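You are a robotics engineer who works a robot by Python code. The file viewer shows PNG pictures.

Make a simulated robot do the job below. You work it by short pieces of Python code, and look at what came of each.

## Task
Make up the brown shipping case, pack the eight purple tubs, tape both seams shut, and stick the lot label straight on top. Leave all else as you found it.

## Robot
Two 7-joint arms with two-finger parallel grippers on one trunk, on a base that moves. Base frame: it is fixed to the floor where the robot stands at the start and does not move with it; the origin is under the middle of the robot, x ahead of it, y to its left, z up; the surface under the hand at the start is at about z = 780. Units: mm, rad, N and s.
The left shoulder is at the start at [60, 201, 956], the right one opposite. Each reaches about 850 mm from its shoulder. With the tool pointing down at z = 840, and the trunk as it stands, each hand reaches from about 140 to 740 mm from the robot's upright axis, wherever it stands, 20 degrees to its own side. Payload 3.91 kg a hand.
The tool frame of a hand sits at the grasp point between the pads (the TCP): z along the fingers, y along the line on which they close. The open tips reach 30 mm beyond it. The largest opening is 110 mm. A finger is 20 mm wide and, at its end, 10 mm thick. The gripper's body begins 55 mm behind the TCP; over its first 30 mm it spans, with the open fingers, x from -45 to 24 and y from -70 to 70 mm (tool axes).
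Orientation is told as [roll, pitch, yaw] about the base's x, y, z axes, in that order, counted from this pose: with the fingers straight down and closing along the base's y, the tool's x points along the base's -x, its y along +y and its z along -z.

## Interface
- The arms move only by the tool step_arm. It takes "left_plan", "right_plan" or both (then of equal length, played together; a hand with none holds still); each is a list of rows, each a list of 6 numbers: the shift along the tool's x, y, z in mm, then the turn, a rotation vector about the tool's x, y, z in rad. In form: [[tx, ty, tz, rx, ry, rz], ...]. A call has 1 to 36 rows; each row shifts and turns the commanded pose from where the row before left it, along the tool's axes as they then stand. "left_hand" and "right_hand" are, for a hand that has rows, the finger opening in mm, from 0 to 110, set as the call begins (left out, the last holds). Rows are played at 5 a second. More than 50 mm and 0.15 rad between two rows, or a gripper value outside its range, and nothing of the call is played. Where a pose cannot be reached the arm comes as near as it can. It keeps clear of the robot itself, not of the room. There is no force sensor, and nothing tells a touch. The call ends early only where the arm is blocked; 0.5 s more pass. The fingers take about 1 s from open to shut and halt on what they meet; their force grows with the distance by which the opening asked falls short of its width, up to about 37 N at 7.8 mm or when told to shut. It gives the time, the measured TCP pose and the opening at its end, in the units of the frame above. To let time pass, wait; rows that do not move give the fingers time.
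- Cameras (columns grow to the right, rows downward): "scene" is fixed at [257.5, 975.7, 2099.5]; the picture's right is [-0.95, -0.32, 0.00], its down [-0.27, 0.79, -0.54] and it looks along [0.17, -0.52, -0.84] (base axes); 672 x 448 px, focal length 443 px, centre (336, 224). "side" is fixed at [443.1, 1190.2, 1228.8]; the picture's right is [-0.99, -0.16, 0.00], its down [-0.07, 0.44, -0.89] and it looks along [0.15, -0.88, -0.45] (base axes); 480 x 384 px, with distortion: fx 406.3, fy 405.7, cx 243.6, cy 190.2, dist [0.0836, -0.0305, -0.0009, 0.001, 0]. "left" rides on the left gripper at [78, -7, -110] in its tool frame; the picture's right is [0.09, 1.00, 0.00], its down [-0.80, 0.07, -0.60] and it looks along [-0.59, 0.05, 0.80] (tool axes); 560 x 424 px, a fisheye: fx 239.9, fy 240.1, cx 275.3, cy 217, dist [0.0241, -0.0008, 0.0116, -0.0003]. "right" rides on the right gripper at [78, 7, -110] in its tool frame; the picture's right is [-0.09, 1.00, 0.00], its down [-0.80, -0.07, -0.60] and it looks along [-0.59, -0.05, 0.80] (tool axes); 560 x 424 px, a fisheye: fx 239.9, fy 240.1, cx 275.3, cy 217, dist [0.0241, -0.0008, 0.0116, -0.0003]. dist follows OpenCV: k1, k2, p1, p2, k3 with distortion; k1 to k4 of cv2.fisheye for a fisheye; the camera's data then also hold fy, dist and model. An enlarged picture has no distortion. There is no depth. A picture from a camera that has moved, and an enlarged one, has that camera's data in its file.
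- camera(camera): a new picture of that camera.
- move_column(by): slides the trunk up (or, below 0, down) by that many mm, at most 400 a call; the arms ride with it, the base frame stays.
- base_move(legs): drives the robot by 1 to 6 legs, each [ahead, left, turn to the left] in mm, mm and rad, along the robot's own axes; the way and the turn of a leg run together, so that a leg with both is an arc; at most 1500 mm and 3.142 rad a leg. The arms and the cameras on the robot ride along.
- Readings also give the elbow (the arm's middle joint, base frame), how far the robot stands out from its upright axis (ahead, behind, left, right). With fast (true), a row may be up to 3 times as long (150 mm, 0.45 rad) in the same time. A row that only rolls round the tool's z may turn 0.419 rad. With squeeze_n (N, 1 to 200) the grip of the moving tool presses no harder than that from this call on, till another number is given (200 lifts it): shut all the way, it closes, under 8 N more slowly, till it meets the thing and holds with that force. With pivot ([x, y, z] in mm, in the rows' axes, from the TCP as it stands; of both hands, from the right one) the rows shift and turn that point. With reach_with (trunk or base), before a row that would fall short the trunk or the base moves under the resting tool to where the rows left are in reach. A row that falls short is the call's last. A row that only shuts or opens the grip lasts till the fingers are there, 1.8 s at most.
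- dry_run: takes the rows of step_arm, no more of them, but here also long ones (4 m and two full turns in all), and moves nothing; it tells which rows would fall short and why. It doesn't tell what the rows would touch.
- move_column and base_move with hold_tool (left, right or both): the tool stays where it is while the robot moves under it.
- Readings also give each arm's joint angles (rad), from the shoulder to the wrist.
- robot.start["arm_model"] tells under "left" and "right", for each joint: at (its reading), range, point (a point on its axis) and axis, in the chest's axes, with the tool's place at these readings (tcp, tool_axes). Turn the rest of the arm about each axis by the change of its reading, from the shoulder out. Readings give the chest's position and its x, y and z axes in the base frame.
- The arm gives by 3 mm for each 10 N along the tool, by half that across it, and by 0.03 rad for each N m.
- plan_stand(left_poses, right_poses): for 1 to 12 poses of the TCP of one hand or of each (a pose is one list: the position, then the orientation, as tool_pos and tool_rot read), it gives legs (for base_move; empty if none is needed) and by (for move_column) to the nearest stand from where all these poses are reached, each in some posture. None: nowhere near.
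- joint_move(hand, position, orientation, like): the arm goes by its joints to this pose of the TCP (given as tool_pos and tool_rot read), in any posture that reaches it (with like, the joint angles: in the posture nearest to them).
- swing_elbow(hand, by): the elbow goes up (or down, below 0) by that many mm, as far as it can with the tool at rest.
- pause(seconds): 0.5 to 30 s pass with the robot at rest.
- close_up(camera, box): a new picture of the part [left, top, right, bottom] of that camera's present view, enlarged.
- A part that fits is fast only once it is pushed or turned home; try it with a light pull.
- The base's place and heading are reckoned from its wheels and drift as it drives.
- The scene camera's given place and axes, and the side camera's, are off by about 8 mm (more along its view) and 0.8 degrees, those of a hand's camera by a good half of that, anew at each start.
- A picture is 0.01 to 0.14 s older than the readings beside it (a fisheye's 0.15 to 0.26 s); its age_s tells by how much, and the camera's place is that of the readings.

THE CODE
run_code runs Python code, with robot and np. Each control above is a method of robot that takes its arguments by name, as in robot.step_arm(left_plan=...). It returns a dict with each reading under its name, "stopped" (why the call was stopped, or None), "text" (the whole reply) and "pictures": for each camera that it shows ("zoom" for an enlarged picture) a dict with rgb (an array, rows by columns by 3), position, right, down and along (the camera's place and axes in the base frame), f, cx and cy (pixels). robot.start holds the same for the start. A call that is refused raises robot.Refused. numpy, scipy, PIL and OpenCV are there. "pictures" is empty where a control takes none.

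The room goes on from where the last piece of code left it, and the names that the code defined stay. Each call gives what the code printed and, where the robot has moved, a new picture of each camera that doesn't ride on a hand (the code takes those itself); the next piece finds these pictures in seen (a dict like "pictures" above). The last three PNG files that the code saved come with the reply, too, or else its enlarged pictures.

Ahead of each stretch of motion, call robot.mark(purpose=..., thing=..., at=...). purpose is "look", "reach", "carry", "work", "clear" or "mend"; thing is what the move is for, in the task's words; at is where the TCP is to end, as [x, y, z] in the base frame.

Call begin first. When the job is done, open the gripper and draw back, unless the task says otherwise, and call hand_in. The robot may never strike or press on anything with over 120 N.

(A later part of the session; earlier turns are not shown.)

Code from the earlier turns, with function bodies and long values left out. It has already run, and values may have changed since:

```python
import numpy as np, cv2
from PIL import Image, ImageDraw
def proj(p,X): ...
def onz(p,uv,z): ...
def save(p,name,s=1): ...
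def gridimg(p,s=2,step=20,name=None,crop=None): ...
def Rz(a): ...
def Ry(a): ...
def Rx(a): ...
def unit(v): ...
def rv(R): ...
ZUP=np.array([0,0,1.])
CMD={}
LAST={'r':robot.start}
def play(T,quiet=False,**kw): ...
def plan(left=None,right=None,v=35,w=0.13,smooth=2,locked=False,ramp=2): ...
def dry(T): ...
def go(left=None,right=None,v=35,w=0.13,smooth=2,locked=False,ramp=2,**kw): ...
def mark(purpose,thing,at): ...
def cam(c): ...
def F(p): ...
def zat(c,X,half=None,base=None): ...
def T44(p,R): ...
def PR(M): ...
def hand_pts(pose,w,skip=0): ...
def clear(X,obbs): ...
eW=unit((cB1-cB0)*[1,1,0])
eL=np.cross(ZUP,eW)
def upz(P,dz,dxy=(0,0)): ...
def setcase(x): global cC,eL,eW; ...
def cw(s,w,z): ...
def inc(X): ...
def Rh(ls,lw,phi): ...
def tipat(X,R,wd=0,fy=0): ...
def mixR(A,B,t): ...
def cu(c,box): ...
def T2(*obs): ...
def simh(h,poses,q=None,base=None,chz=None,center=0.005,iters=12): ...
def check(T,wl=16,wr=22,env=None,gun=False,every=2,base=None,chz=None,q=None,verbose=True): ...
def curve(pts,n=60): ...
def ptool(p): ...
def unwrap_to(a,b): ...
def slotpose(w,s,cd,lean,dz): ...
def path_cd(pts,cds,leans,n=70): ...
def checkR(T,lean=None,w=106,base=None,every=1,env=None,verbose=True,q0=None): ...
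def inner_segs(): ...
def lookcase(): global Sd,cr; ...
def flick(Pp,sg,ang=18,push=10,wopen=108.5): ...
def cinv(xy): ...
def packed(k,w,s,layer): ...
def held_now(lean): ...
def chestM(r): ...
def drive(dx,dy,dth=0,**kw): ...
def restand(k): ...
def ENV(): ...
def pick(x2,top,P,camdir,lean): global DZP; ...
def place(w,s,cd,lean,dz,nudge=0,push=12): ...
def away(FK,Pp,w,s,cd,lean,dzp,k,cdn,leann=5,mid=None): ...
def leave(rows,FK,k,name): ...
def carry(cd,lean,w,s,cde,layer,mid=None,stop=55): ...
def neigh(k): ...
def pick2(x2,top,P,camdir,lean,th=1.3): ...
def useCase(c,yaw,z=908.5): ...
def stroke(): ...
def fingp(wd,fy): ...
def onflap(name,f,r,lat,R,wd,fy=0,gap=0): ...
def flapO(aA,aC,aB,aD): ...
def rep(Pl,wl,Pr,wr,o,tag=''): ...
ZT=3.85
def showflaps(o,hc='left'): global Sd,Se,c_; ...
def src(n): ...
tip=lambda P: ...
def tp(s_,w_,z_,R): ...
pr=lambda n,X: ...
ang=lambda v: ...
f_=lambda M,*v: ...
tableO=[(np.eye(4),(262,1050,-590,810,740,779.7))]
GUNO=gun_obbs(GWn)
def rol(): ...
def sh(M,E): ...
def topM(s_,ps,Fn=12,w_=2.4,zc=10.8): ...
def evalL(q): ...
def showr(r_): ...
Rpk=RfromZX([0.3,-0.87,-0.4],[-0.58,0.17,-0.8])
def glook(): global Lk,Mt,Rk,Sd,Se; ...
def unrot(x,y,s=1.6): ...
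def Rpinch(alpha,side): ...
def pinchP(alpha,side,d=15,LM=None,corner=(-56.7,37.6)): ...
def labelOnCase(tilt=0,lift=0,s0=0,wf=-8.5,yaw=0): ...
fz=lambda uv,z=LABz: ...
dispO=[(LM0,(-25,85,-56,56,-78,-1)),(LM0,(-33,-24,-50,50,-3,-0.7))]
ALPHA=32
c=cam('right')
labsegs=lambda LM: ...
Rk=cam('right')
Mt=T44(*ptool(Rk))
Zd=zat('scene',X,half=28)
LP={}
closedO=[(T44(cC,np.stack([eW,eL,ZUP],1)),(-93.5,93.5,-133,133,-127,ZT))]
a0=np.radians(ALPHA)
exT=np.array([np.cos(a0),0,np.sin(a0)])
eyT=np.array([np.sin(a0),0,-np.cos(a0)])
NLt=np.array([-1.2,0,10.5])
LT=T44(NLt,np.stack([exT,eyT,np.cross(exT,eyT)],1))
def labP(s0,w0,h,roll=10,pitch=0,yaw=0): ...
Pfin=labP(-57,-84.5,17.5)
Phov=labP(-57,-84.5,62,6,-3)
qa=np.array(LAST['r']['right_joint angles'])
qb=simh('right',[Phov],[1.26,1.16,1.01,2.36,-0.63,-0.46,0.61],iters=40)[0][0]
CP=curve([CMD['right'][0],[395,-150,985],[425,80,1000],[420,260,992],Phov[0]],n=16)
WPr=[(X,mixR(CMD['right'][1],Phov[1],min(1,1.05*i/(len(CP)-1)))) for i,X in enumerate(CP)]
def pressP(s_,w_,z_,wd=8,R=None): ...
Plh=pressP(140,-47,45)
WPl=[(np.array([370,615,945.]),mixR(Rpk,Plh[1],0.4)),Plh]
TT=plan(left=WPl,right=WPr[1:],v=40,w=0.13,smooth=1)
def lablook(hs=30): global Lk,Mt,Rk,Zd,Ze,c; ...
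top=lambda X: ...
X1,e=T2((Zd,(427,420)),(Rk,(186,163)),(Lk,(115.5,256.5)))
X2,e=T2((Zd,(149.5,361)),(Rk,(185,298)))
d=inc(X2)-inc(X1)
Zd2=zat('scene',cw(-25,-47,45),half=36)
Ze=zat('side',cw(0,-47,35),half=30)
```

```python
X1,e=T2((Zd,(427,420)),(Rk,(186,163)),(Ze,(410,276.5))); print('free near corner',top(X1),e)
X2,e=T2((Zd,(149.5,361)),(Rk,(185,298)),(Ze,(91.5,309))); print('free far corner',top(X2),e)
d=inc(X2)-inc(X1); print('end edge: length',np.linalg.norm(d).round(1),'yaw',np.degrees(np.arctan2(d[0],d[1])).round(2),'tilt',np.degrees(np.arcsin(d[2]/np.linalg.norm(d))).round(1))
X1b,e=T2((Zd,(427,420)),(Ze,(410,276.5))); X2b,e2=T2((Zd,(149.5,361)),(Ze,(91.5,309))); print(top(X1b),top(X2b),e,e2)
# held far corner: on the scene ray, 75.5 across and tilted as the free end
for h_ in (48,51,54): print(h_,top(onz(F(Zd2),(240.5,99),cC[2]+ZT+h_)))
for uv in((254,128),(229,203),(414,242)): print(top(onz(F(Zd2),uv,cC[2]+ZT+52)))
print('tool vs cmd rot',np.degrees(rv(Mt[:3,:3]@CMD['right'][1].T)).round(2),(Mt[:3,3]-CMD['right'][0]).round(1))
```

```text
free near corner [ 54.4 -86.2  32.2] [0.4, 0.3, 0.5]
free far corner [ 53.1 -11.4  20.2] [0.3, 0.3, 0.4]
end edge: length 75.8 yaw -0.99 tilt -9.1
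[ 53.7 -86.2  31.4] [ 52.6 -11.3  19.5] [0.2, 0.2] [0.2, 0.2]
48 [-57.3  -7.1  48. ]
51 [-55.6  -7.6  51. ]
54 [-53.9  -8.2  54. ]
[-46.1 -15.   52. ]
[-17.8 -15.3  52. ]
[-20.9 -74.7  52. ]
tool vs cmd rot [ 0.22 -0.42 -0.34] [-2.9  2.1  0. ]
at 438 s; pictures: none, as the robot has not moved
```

```python
PA=labP(-54.5,-85.5,45,10,-11,0.9); PB=labP(-59.2,-85.5,20.5,10,-11,0.9)
print('clear',round(clear(hand_pts(PA,0),closedO),1),round(clear(hand_pts(PB,0),closedO),1),round(clear(hand_pts(PB,0,4),closedO),1),round(clear(hand_pts(PB,0),tableO),1))
o_=simh('right',[PA,PB]); print(o_[-1][0].round(2),o_[-1][3][5].round())
go(right=[PA],v=8,w=0.05)
lablook(36); Ze=zat('side',cw(0,-47,25),half=30); gridimg(Ze,2,20,'z1.png')
```

```text
clear 22.2 3.0 22.2 79.2
[ 0.69  0.95  0.23  2.29 -1.15 -1.29  0.88] [248. 215. 916.]
left pos [456.4 555.4 988.3] err [ 2.6 -1.4  1.7] rot err [0.   0.01 0.  ] w 7.8 q [ 0.53  0.78  1.01  1.71 -0.6   0.96 -0.88] elbow [ 247.  878. 1241.]
right pos [410.5 343.6 953.6] err [-2.8  2.7 -1. ] rot err [ 0.   -0.01 -0.01] w 0.0 q [ 0.67  0.88  0.26  2.36 -1.09 -1.29  0.87] elbow [ 231.   56. 1203.]
t 439.2 base [-24.5, 489.5, -0.017] chest [-23.1, 488.8, 1056.5]
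at 439 s; pictures: scene, side, z0.png, z2.png, z1.png
```

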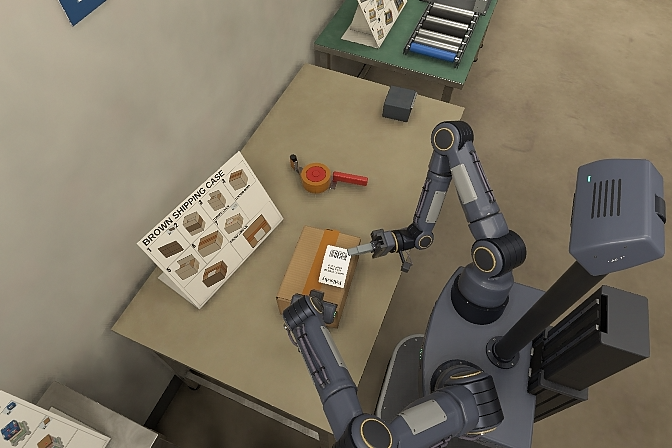

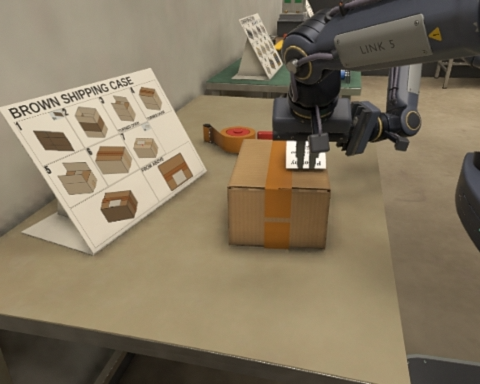

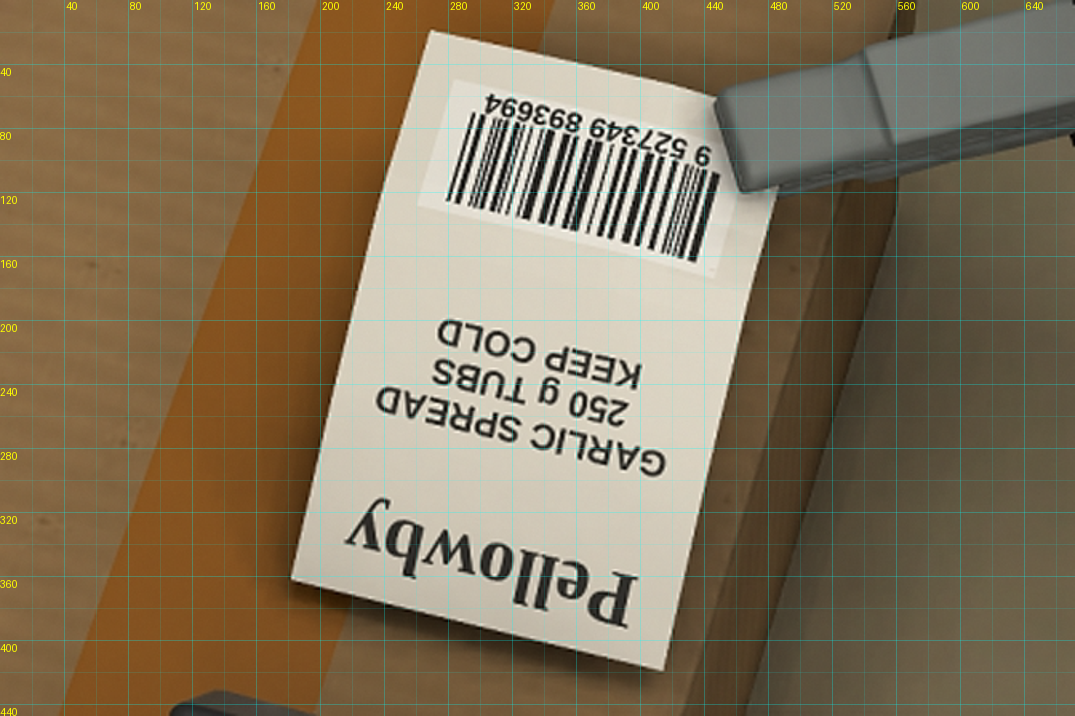

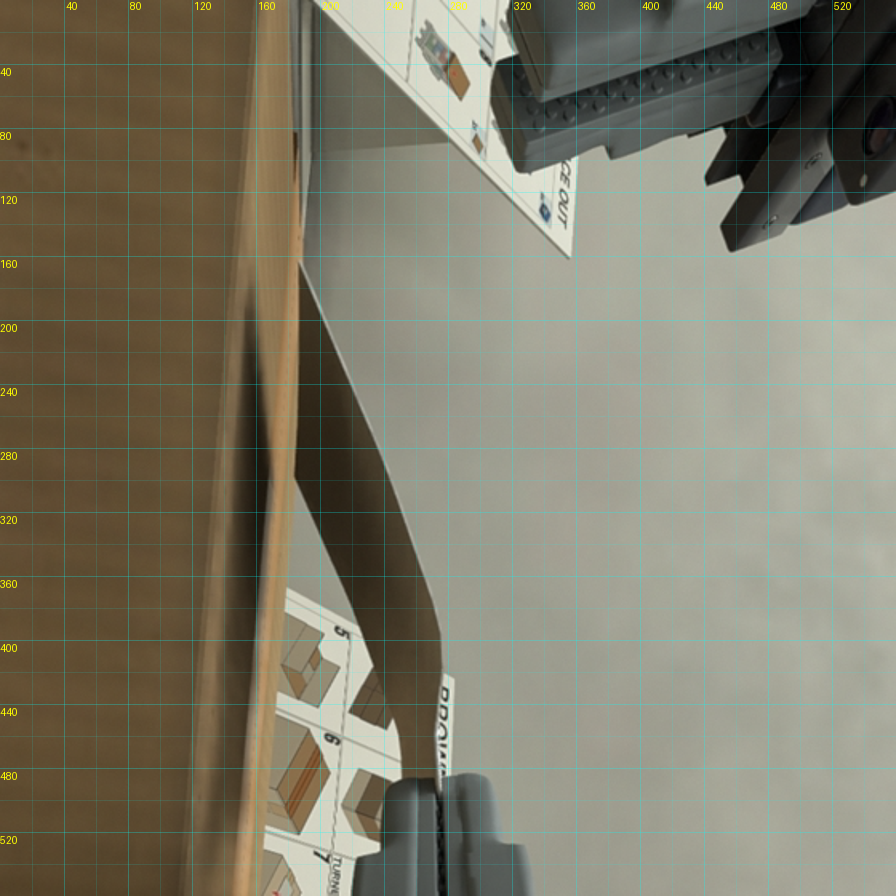

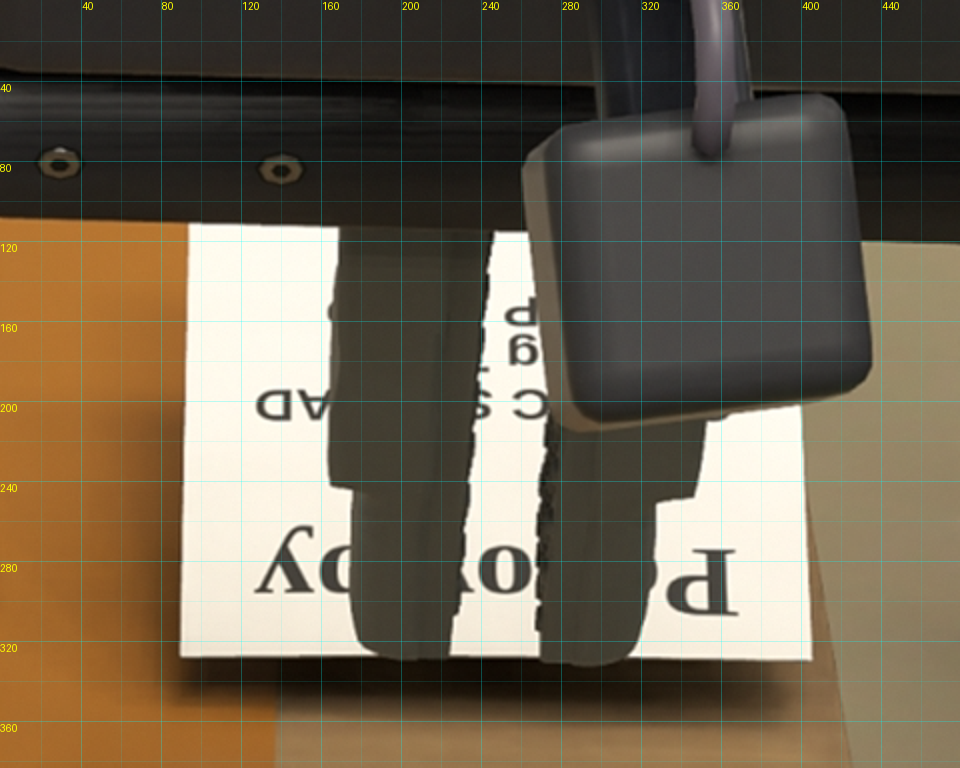

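```python
X1,e=T2((Zd,(414.5,419)),(Rk,(187,164)),(Ze,(405.5,330))); print('free near corner',top(X1),e)
X2,e=T2((Zd,(181.5,361.5)),(Rk,(184,298)),(Ze,(89,327.5))); print('free far corner',top(X2),e)
d=inc(X2)-inc(X1); print('end edge: length',np.linalg.norm(d).round(1),'yaw',np.degrees(np.arctan2(d[0],d[1])).round(2),'tilt',np.degrees(np.arcsin(d[2]/np.linalg.norm(d))).round(1))
for h_ in (38,42,46): print(h_,top(onz(F(Zd),(268.5,18.5),cC[2]+ZT+h_)))
print('tape edges',top(onz(F(Zd),(201,439),cC[2]+ZT)),top(onz(F(Zd),(345,0),cC[2]+ZT)),top(onz(F(Zd),(36,440),cC[2]+ZT)))
```

```text
free near corner [ 53.7 -87.7   6.9] [0.9, 1.6, 0.8]
free far corner [ 54.7 -11.8   4.7] [1.1, 1.6, 0.8]
end edge: length 75.9 yaw 0.75 tilt -1.7
38 [-55.   -7.7  38. ]
42 [-52.8  -8.4  42. ]
46 [-50.6  -9.1  46. ]
tape edges [ 75.  -24.7   0. ] [-90.2 -23.3   0. ] [89.9 24.5  0. ]
at 439 s; pictures: none, as the robot has not moved
```

```python
P1=labP(-54.3,-84.0,42,10,-11.5,0.05); P2=labP(-56.3,-84.0,31,10,-11.3,0.05); PB=labP(-58.8,-84.0,21,10,-11,0.05)
go(right=[P1,P2,PB],v=6,w=0.03,smooth=1)
lablook(36); Ze=zat('side',cw(0,-47,25),half=30); gridimg(Ze,2,20,'z1.png')
```

```text
left pos [456.4 555.4 988.3] err [ 2.6 -1.4  1.7] rot err [0.   0.01 0.  ] w 7.8 q [ 0.53  0.78  1.01  1.71 -0.6   0.96 -0.88] elbow [ 247.  878. 1241.]
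right pos [413.5 339.1 930.5] err [-1.3  2.3 -0.1] rot err [ 0. -0. -0.] w 0.0 q [ 0.68  0.96  0.23  2.31 -1.13 -1.31  0.84] elbow [ 242.   50. 1178.]
t 440.9 base [-24.5, 489.5, -0.017] chest [-23.1, 488.8, 1056.5]
at 441 s; pictures: scene, side, z0.png, z2.png, z1.png
```

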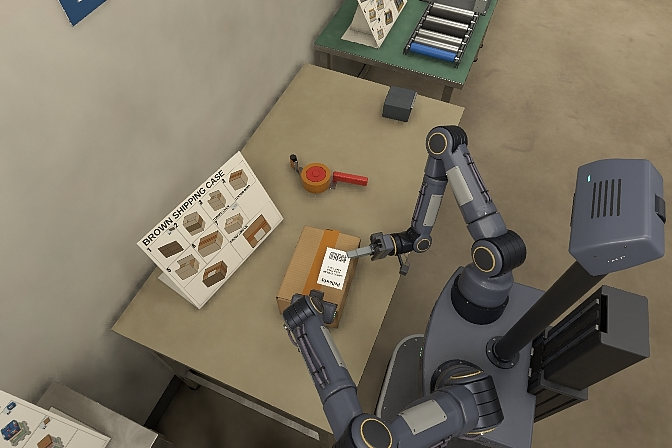

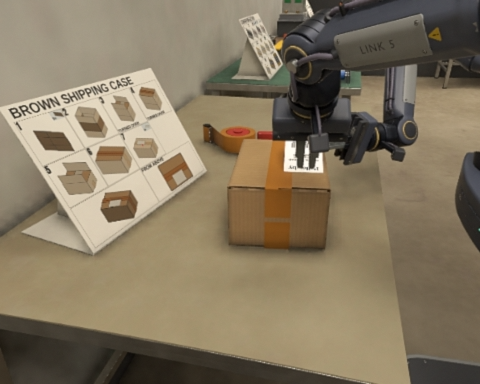

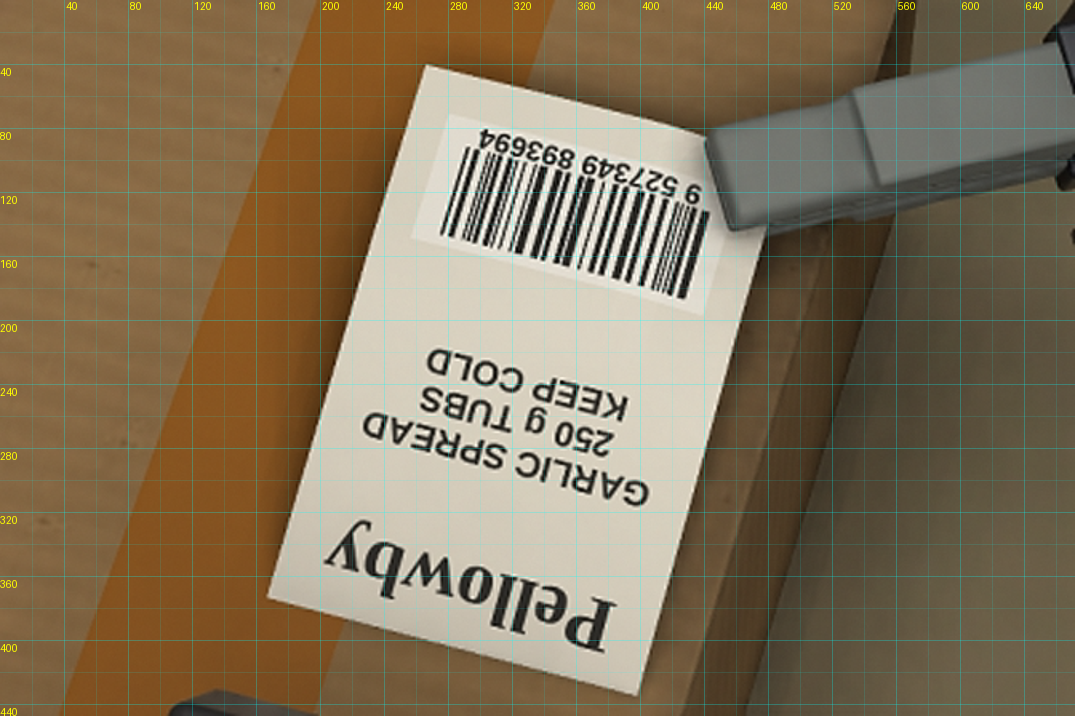

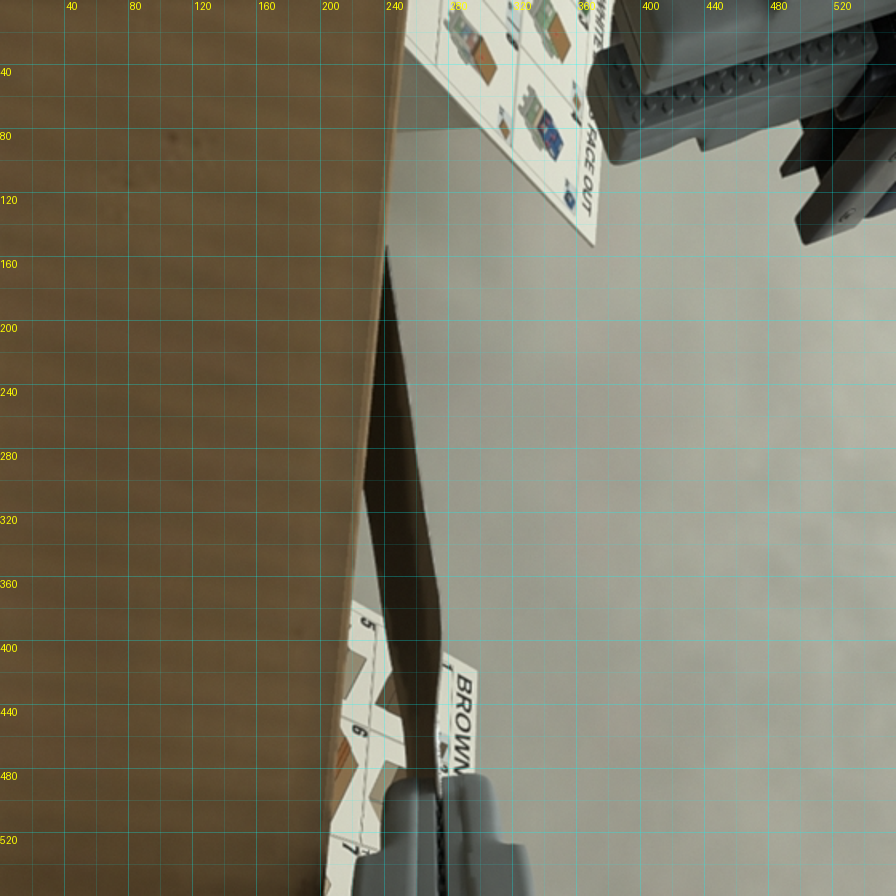

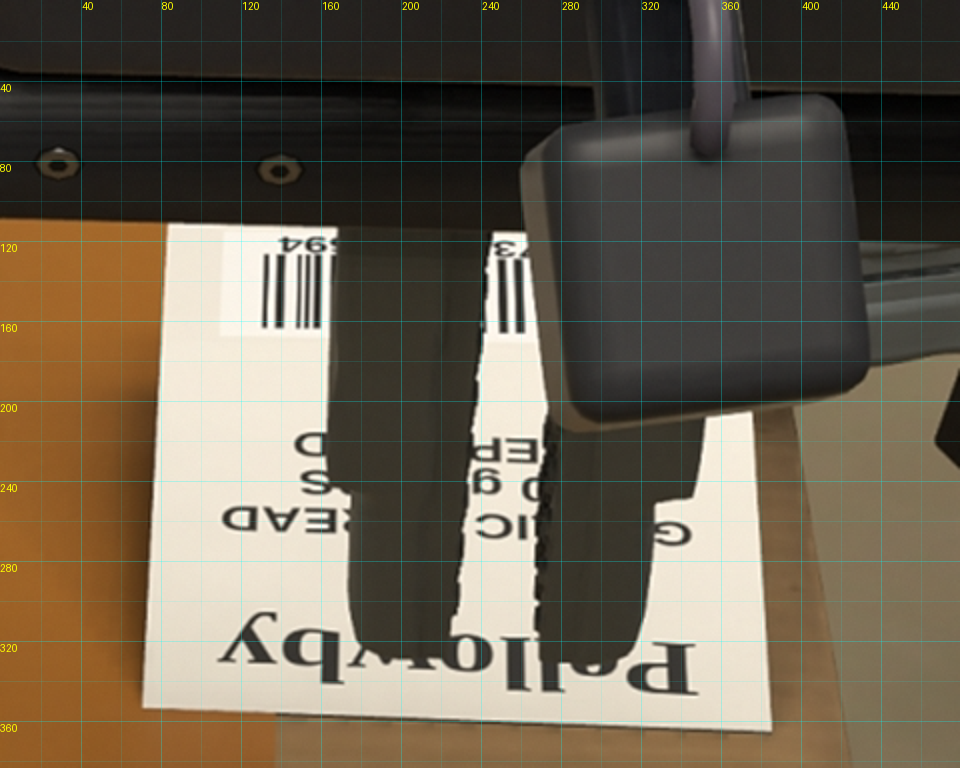

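```python
X1,e=T2((Zd,(398,435)),(Ze,(385.5,365))); print('free near corner',top(X1),e)
X2,e=T2((Zd,(166.5,373.5)),(Ze,(70.5,353))); print('free far corner',top(X2),e)
d=inc(X2)-inc(X1); print('end edge: length',np.linalg.norm(d).round(1),'yaw',np.degrees(np.arctan2(d[0],d[1])).round(2),'tilt',np.degrees(np.arcsin(d[2]/np.linalg.norm(d))).round(1))
for h_ in (17,20,23): print(h_,top(onz(F(Zd),(266,40),cC[2]+ZT+h_)))
print(top(onz(F(Zd),(398,435),cC[2]+ZT)),top(onz(F(Zd),(166.5,373.5),cC[2]+ZT)))
```

```text
free near corner [ 55.7 -83.   -1.2] [0.2, 0.2]
free far corner [56.1 -7.2 -1.2] [0.2, 0.2]
end edge: length 75.8 yaw 0.29 tilt -0.0
17 [-58.7  -5.5  17. ]
20 [-57.1  -6.   20. ]
23 [-55.4  -6.6  23. ]
[ 56.3 -83.3   0. ] [56.7 -7.6  0. ]
at 441 s; pictures: none, as the robot has not moved
```

```python
Pp1=pressP(32,-47.6,-5.2)
mark('work','lot label',Pp1[0])
go(left=[pressP(55,-47.6,30),pressP(33,-47.6,14)],v=28,smooth=1,quiet=True)
go(left=[Pp1],v=7)
Rk=cu('right',[180,10,380,210]); Rk['cam']='right'; gridimg(Rk,1.6,20,'z2.png')
c=cam('left'); save(c,'z1.png',1.6)
Zd=zat('scene',cw(0,-47,25),half=36); gridimg(Zd,1.6,20,'z0.png')
```

```text
left pos [460.3 447.  941.2] err [ 3.4 -1.9  4.8] rot err [-0.   -0.    0.01] w 7.8 q [ 0.22  0.95  0.84  1.65 -0.73  0.79 -0.65] elbow [ 308.  808. 1219.]
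right pos [413.4 339.5 930.8] err [-1.4  2.7  0.2] rot err [ 0. -0. -0.] w 0.0 q [ 0.67  0.96  0.22  2.31 -1.12 -1.32  0.85] elbow [ 243.   52. 1180.]
t 443.7 base [-24.5, 489.5, -0.017] chest [-23.5, 488.8, 1056.9]
at 444 s; pictures: scene, side, z2.png, z1.png, z0.png
```

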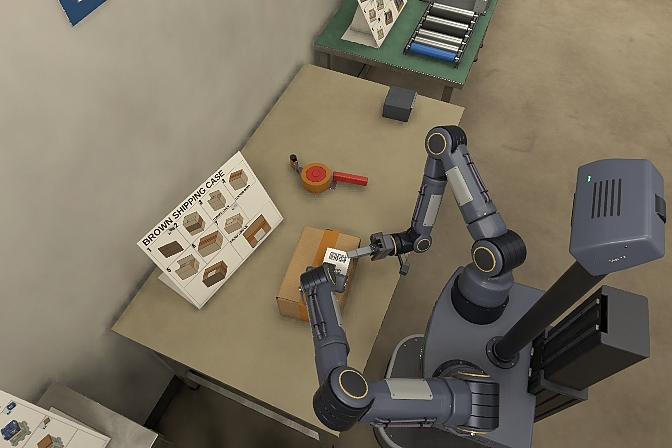

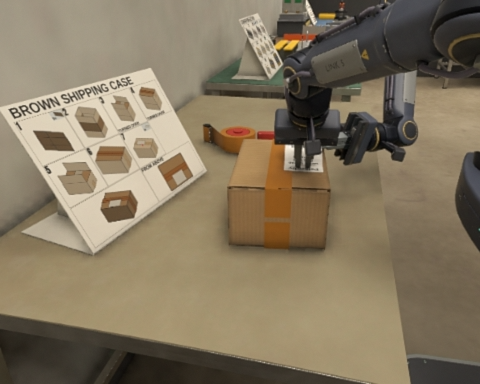

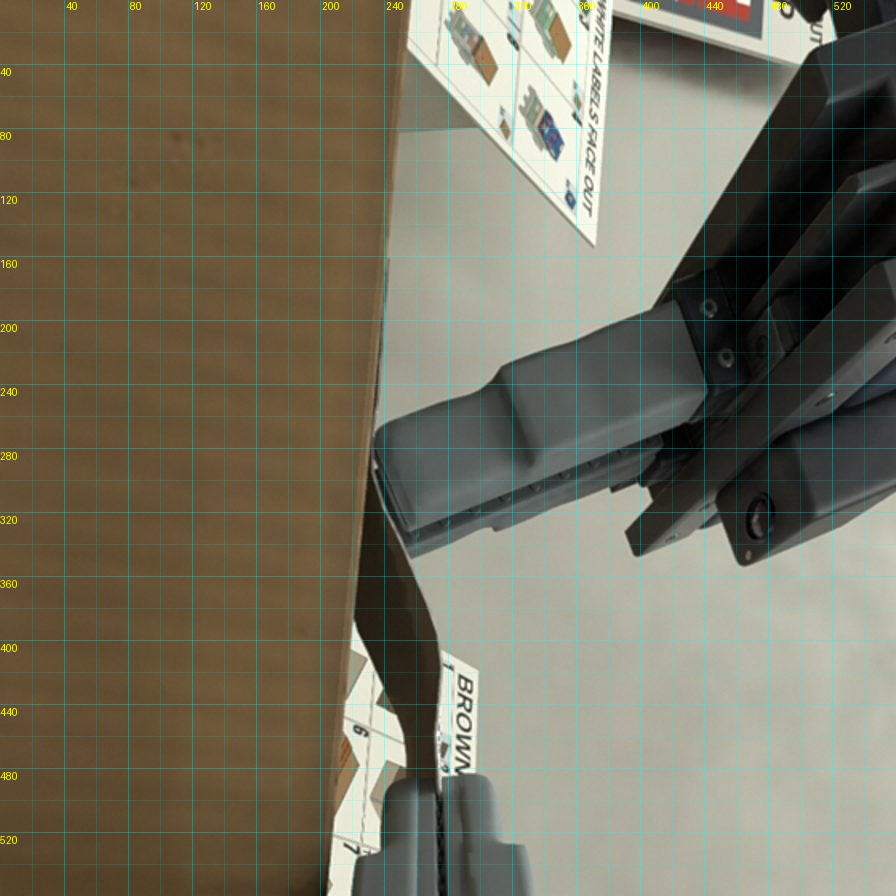

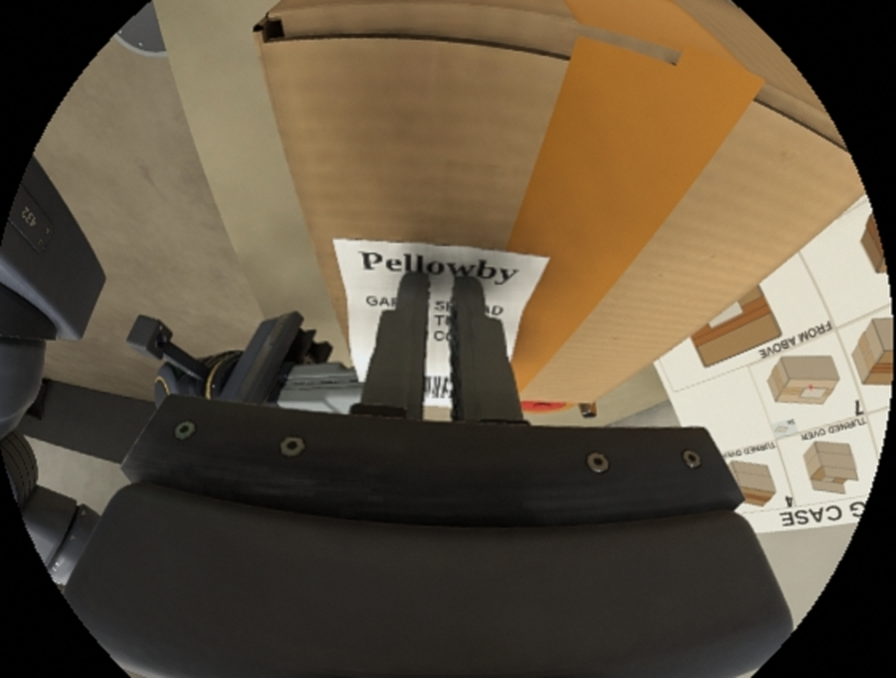

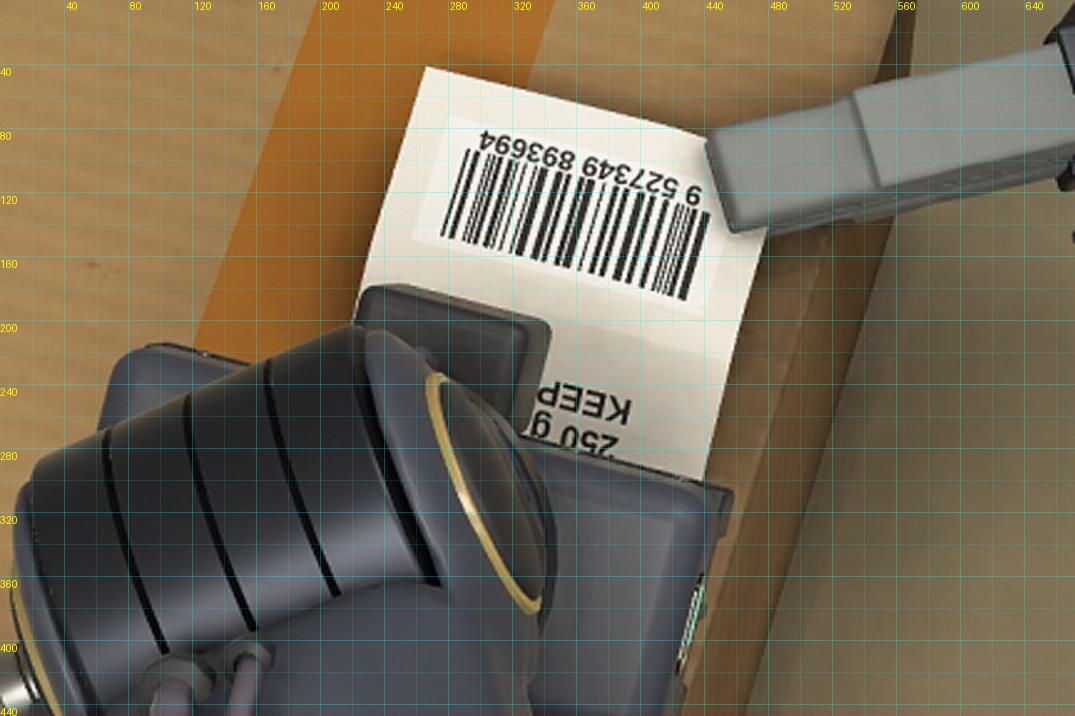

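```python
P0=CMD['right']; dz_=unit([P0[1][0,2],P0[1][1,2],0])
Pa=upz(P0,3); Pb=(P0[0]-dz_*45+[0,0,3],P0[1]); Pc=(P0[0]-dz_*70+[0,-55,12],P0[1])
mark('clear','lot label',Pc[0])
print(round(clear(hand_pts(Pa,7),closedO),1),simh('right',[Pa,Pb,Pc])[-1][0].round(2))
play({'right':[upz(P0,1.5),Pa]},right_hand=7,quiet=True)
go(right=[Pb,Pc],v=18,smooth=1)
Rk=cam('right'); save(Rk,'z2.png',1.6)
c=cam('left'); save(c,'z1.png',1.6)
Zd=zat('scene',cw(0,-47,25),half=36); gridimg(Zd,1.6,20,'z0.png')
```

```text
3.1 [ 0.94  0.76  0.07  2.31 -1.53 -1.38  1.11]
left pos [460.2 447.  941.1] err [ 3.3 -1.9  4.7] rot err [-0.   -0.    0.01] w 7.8 q [ 0.22  0.95  0.84  1.64 -0.73  0.79 -0.65] elbow [ 308.  808. 1219.]
right pos [355.5 243.6 941.9] err [-2.3  2.4 -0.7] rot err [ 0. -0.  0.] w 8.1 q [ 0.92  0.76  0.04  2.33 -1.52 -1.4   1.08] elbow [ 170.   24. 1221.]
t 447.4 base [-24.5, 489.5, -0.017] chest [-23.5, 487.6, 1056.1]
at 447 s; pictures: scene, side, z2.png, z1.png, z0.png
```

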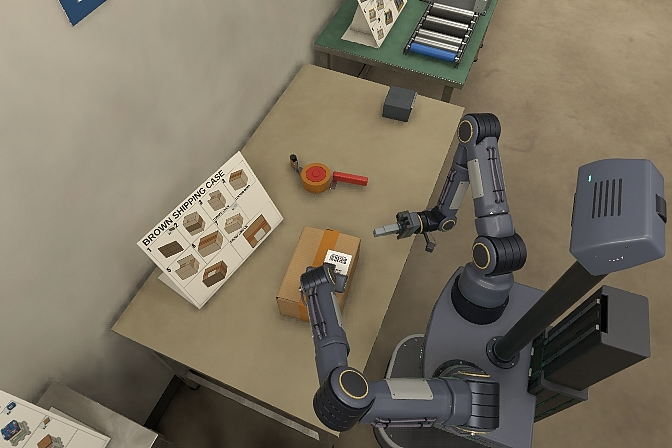

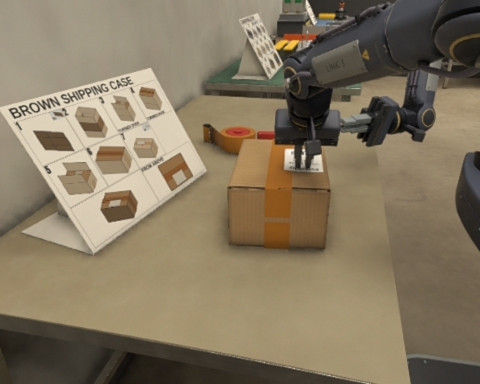

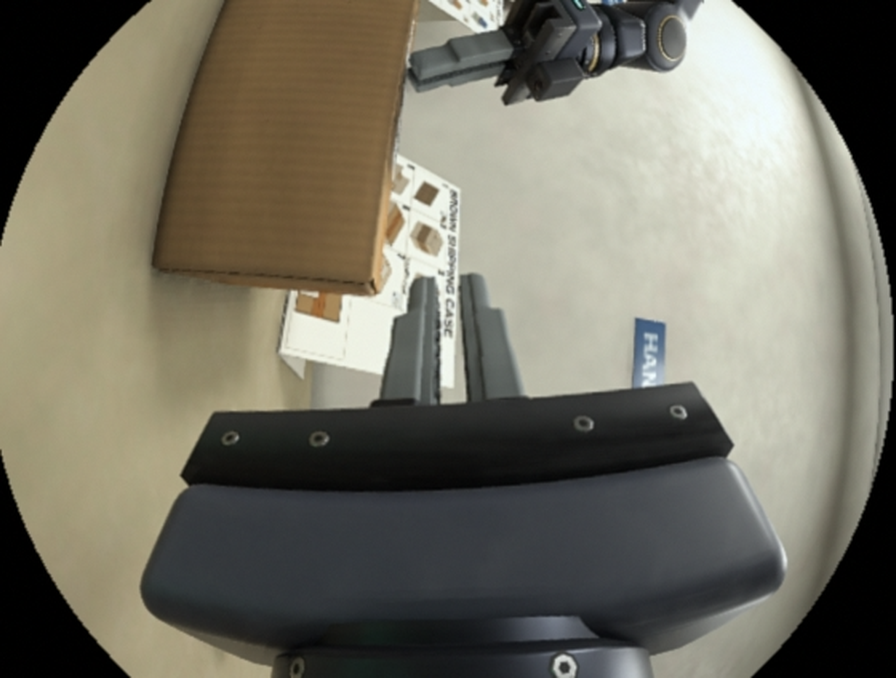

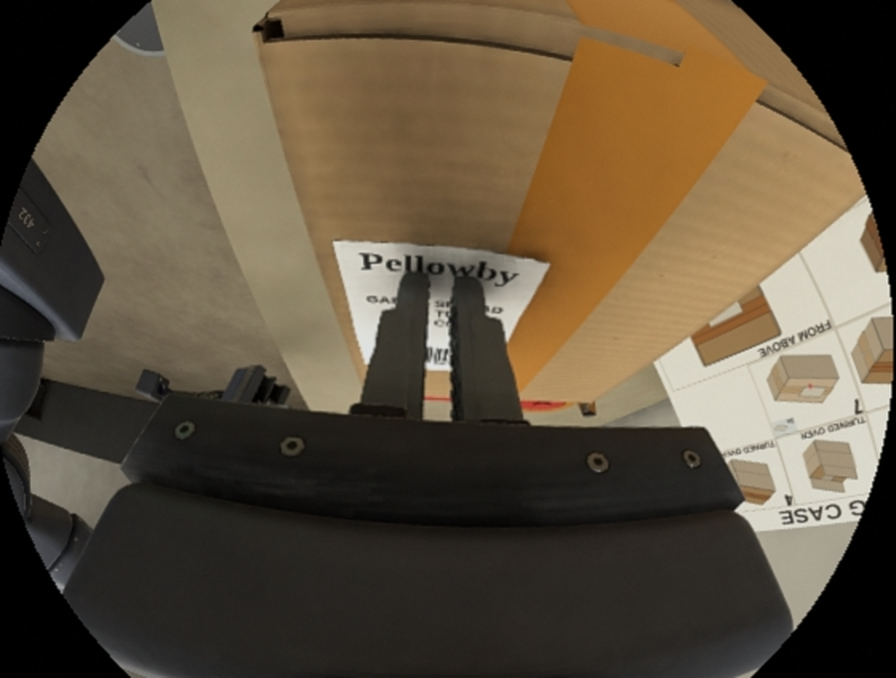

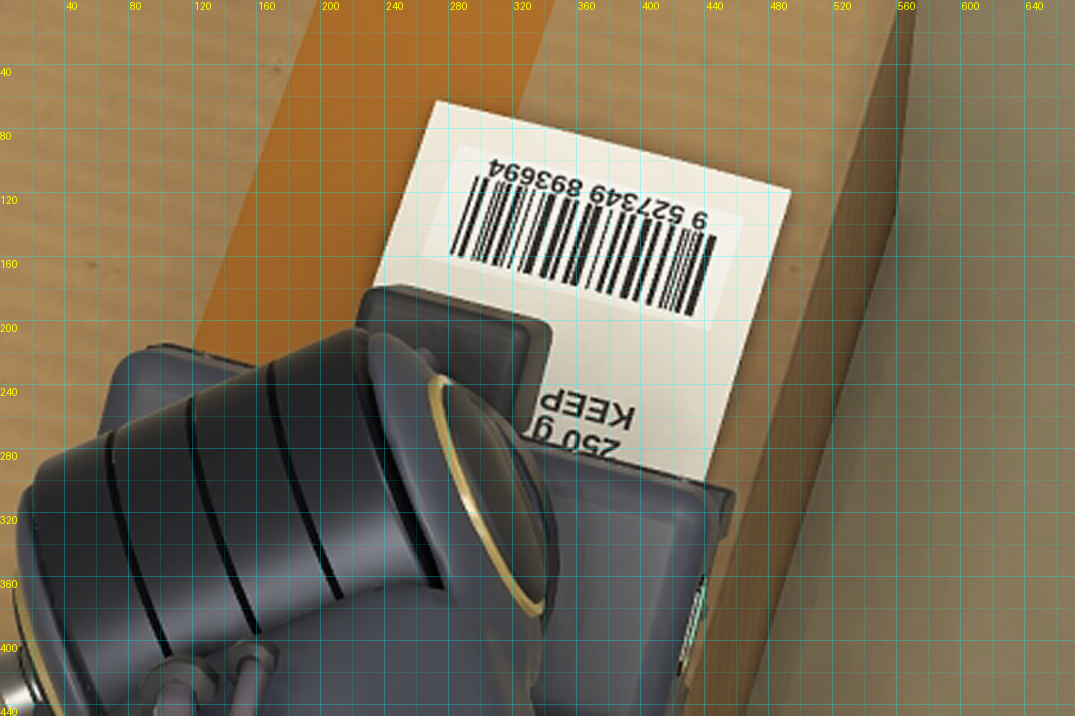

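```python
zt=cC[2]+ZT-0.8
A1=onz(F(Zd),(272.5,62),zt); A2=onz(F(Zd),(494.5,118.5),zt); print(top(A1),top(A2),np.linalg.norm(A1-A2).round(1))
d=inc(A1)-inc(A2); print('right end edge yaw',np.degrees(np.arctan2(d[0],d[1])).round(2))
Lk=cu('left',[195,130,360,230]); Lk['cam']='left'; gridimg(Lk,2,20,'z0.png')
Ze=zat('side',cw(20,-47,0),half=28); gridimg(Ze,2,20,'z1.png')
c=cam('right'); uu,vv=proj(F(c),cw(-5,-80,0)); Rk=cu('right',[uu-50,vv-50,uu+50,vv+50]); Rk['cam']='right'; Image.fromarray(np.asarray(Rk['rgb']).astype(np.uint8)).rotate(90).resize((1120,1120),Image.BICUBIC).crop((0,300,1120,820)).save('z2.png')
```

```text
[-61.1  -6.9  -0.8] [-61.4 -82.7  -0.8] 75.8
right end edge yaw 0.22
at 447 s; pictures: z0.png, z1.png, z2.png
```

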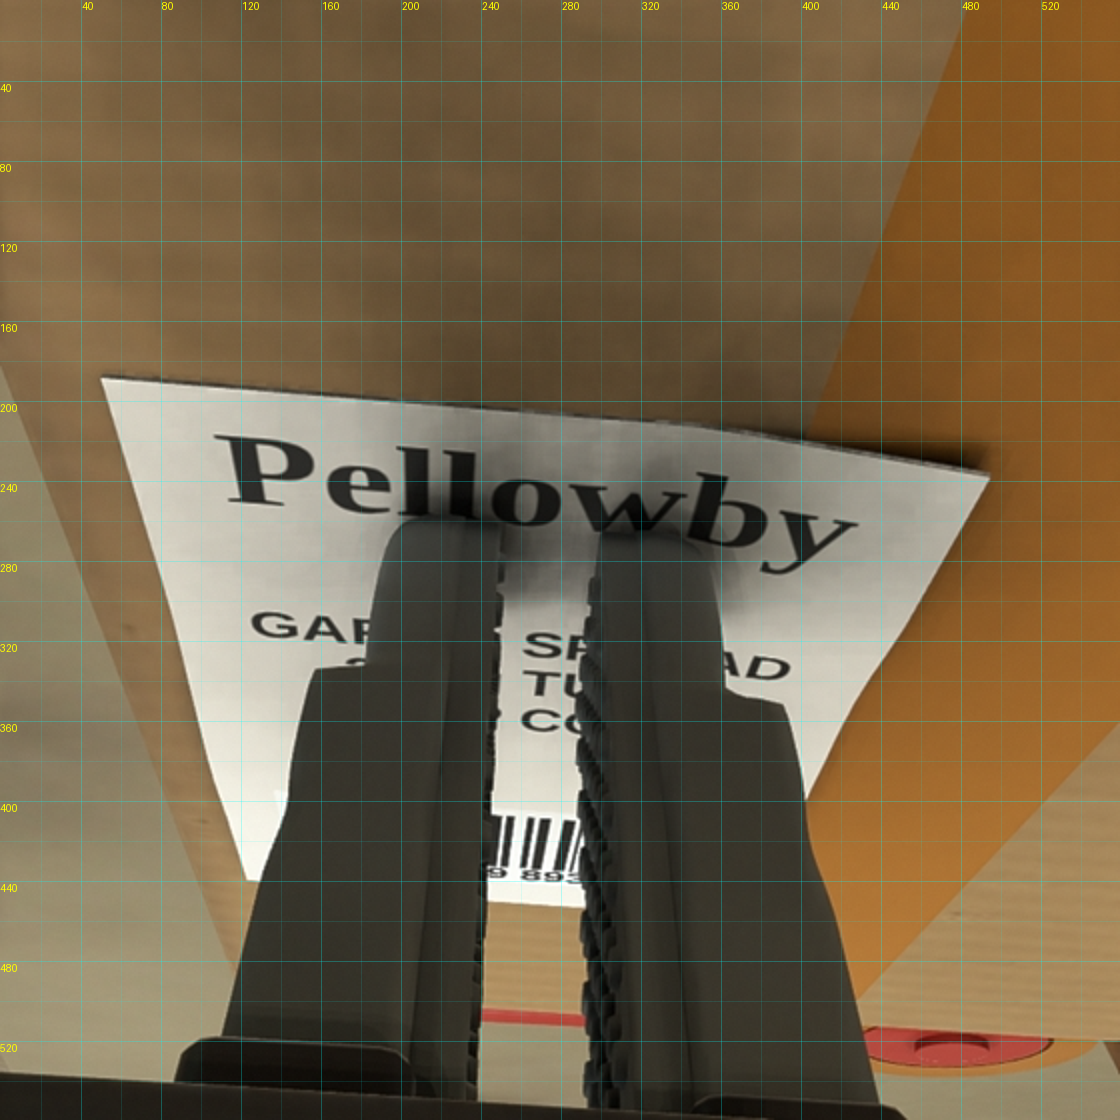

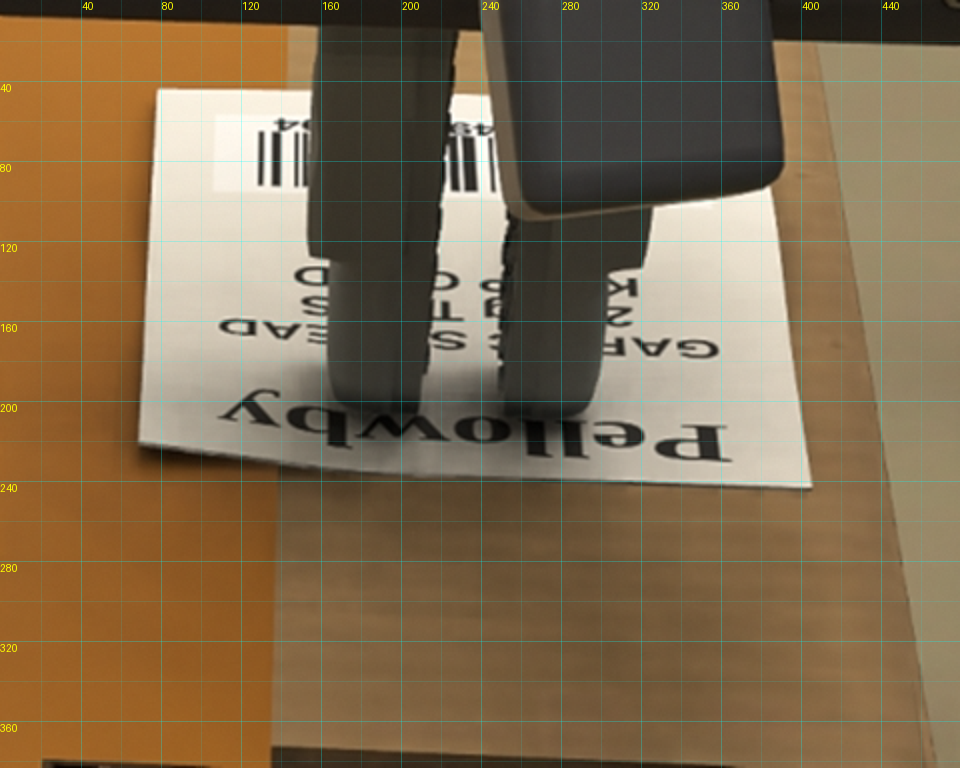

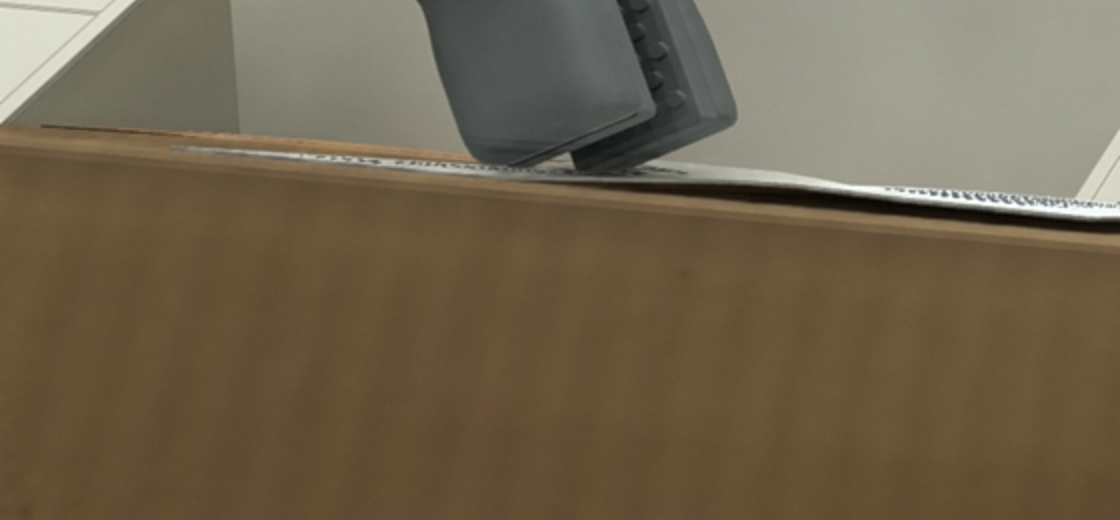

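```python
zc=-5.6
def rubP(sc,wc,z_=zc): return pressP(sc-8.7+1.9,wc-3.3,z_,wd=8)
W1=[rubP(0,-44),rubP(-53,-44)]
mark('work','lot label',W1[-1][0])
go(left=W1,v=14,smooth=1,left_hand=0)
def labcheck():
    global Lk,Ze,Rk,Zd
    c=cam('left'); uu,vv=proj(F(c),cw(10,-45,0)); Lk=cu('left',[uu-95,vv-80,uu+95,vv+90]); Lk['cam']='left'; save(Lk,'z0.png',1.7)
    Ze=zat('side',cw(10,-47,0),half=28); save(Ze,'z1.png',2)
    c=cam('right'); uu,vv=proj(F(c),cw(-15,-70,0)); Rk=cu('right',[uu-70,vv-70,uu+70,vv+70]); Rk['cam']='right'; Image.fromarray(np.asarray(Rk['rgb']).astype(np.uint8)).rotate(90).resize((1400,1400),Image.BICUBIC).crop((0,500,1400,900)).save('z2.png')
labcheck()
```

```text
time_s: 448.6
left_tool_pos: [460.7, 431.2, 941.3]
left_tool_rot: [-0.003, -0.519, -1.53]
left_width: 2.3
left_joint angles: [0.169, 0.967, 0.824, 1.616, -0.735, 0.794, -0.627]
left_elbow: [311.4, 789.9, 1219.1]
right_tool_pos: [355.8, 243.2, 941.8]
right_tool_rot: [1.644, -0.249, -0.97]
right_width: 8.1
right_joint angles: [0.918, 0.763, 0.042, 2.332, -1.522, -1.403, 1.084]
right_elbow: [168.5, 22.1, 1222.8]
left joints allow a turn about the tool's z of: [2.618, -4.887]
trunk travel left (down, up): [-501.0, 89.0]
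robot x, y, heading: [-24.5, 489.4, -0.019]
stands out: [543.0, 287.0, 386.0, 538.0]
chest position: [-23.4, 486.8, 1057.4]
chest axes: [[0.9998, -0.0184, -0.002], [0.0184, 0.9998, 0.0008], [0.002, -0.0008, 1.0]]
stopped in row 4 (left hand): the arm was blocked; the commanded pose is now the measured one
STOPPED: stopped in row 4 (left hand): the arm was blocked; the commanded pose is now the measured one
left pos [460.7 431.2 941.3] err [ 0.5 74.1  5.3] rot err [0.   0.   0.01] w 2.3 q [ 0.17  0.97  0.82  1.62 -0.74  0.79 -0.63] elbow [ 311.  790. 1219.]
right pos [355.8 243.2 941.8] err [-2.   2.  -0.8] rot err [ 0. -0.  0.] w 8.1 q [ 0.92  0.76  0.04  2.33 -1.52 -1.4   1.08] elbow [ 168.   22. 1223.]
t 448.6 base [-24.5, 489.4, -0.019] chest [-23.4, 486.8, 1057.4]
Traceback (most recent call last):
  File "code319", line 11, in <module>
    labcheck()
    ~~~~~~~~^^
  File "code319", line 10, in labcheck
    c=cam('right'); uu,vv=proj(F(c),cw(-15,-70,0)); Rk=cu('right',[uu-70,vv-70,uu+70,vv+70]); Rk['cam']='right'; Image.fromarray(np.asarray(Rk['rgb']).astype(np.uint8)).rotate(90).resize((1400,1400),Image.BICUBIC).crop((0,500,1400,900)).save('z2.png')
                                                       ~~^^^^^^^^^^^^^^^^^^^^^^^^^^^^^^^^^^^
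  File "code113", line 2, in cu
    p=dict(robot.close_up(camera=c,box=[int(b) for b in box])['pictures']['zoom']); p['cam']=c; return p
           ~~~~~~~~~~~~~~^^^^^^^^^^^^^^^^^^^^^^^^^^^^^^^^^^^^
Refused: -4 is not a number from 0 to 424
at 449 s; pictures: scene, side, z0.png, z1.png
```

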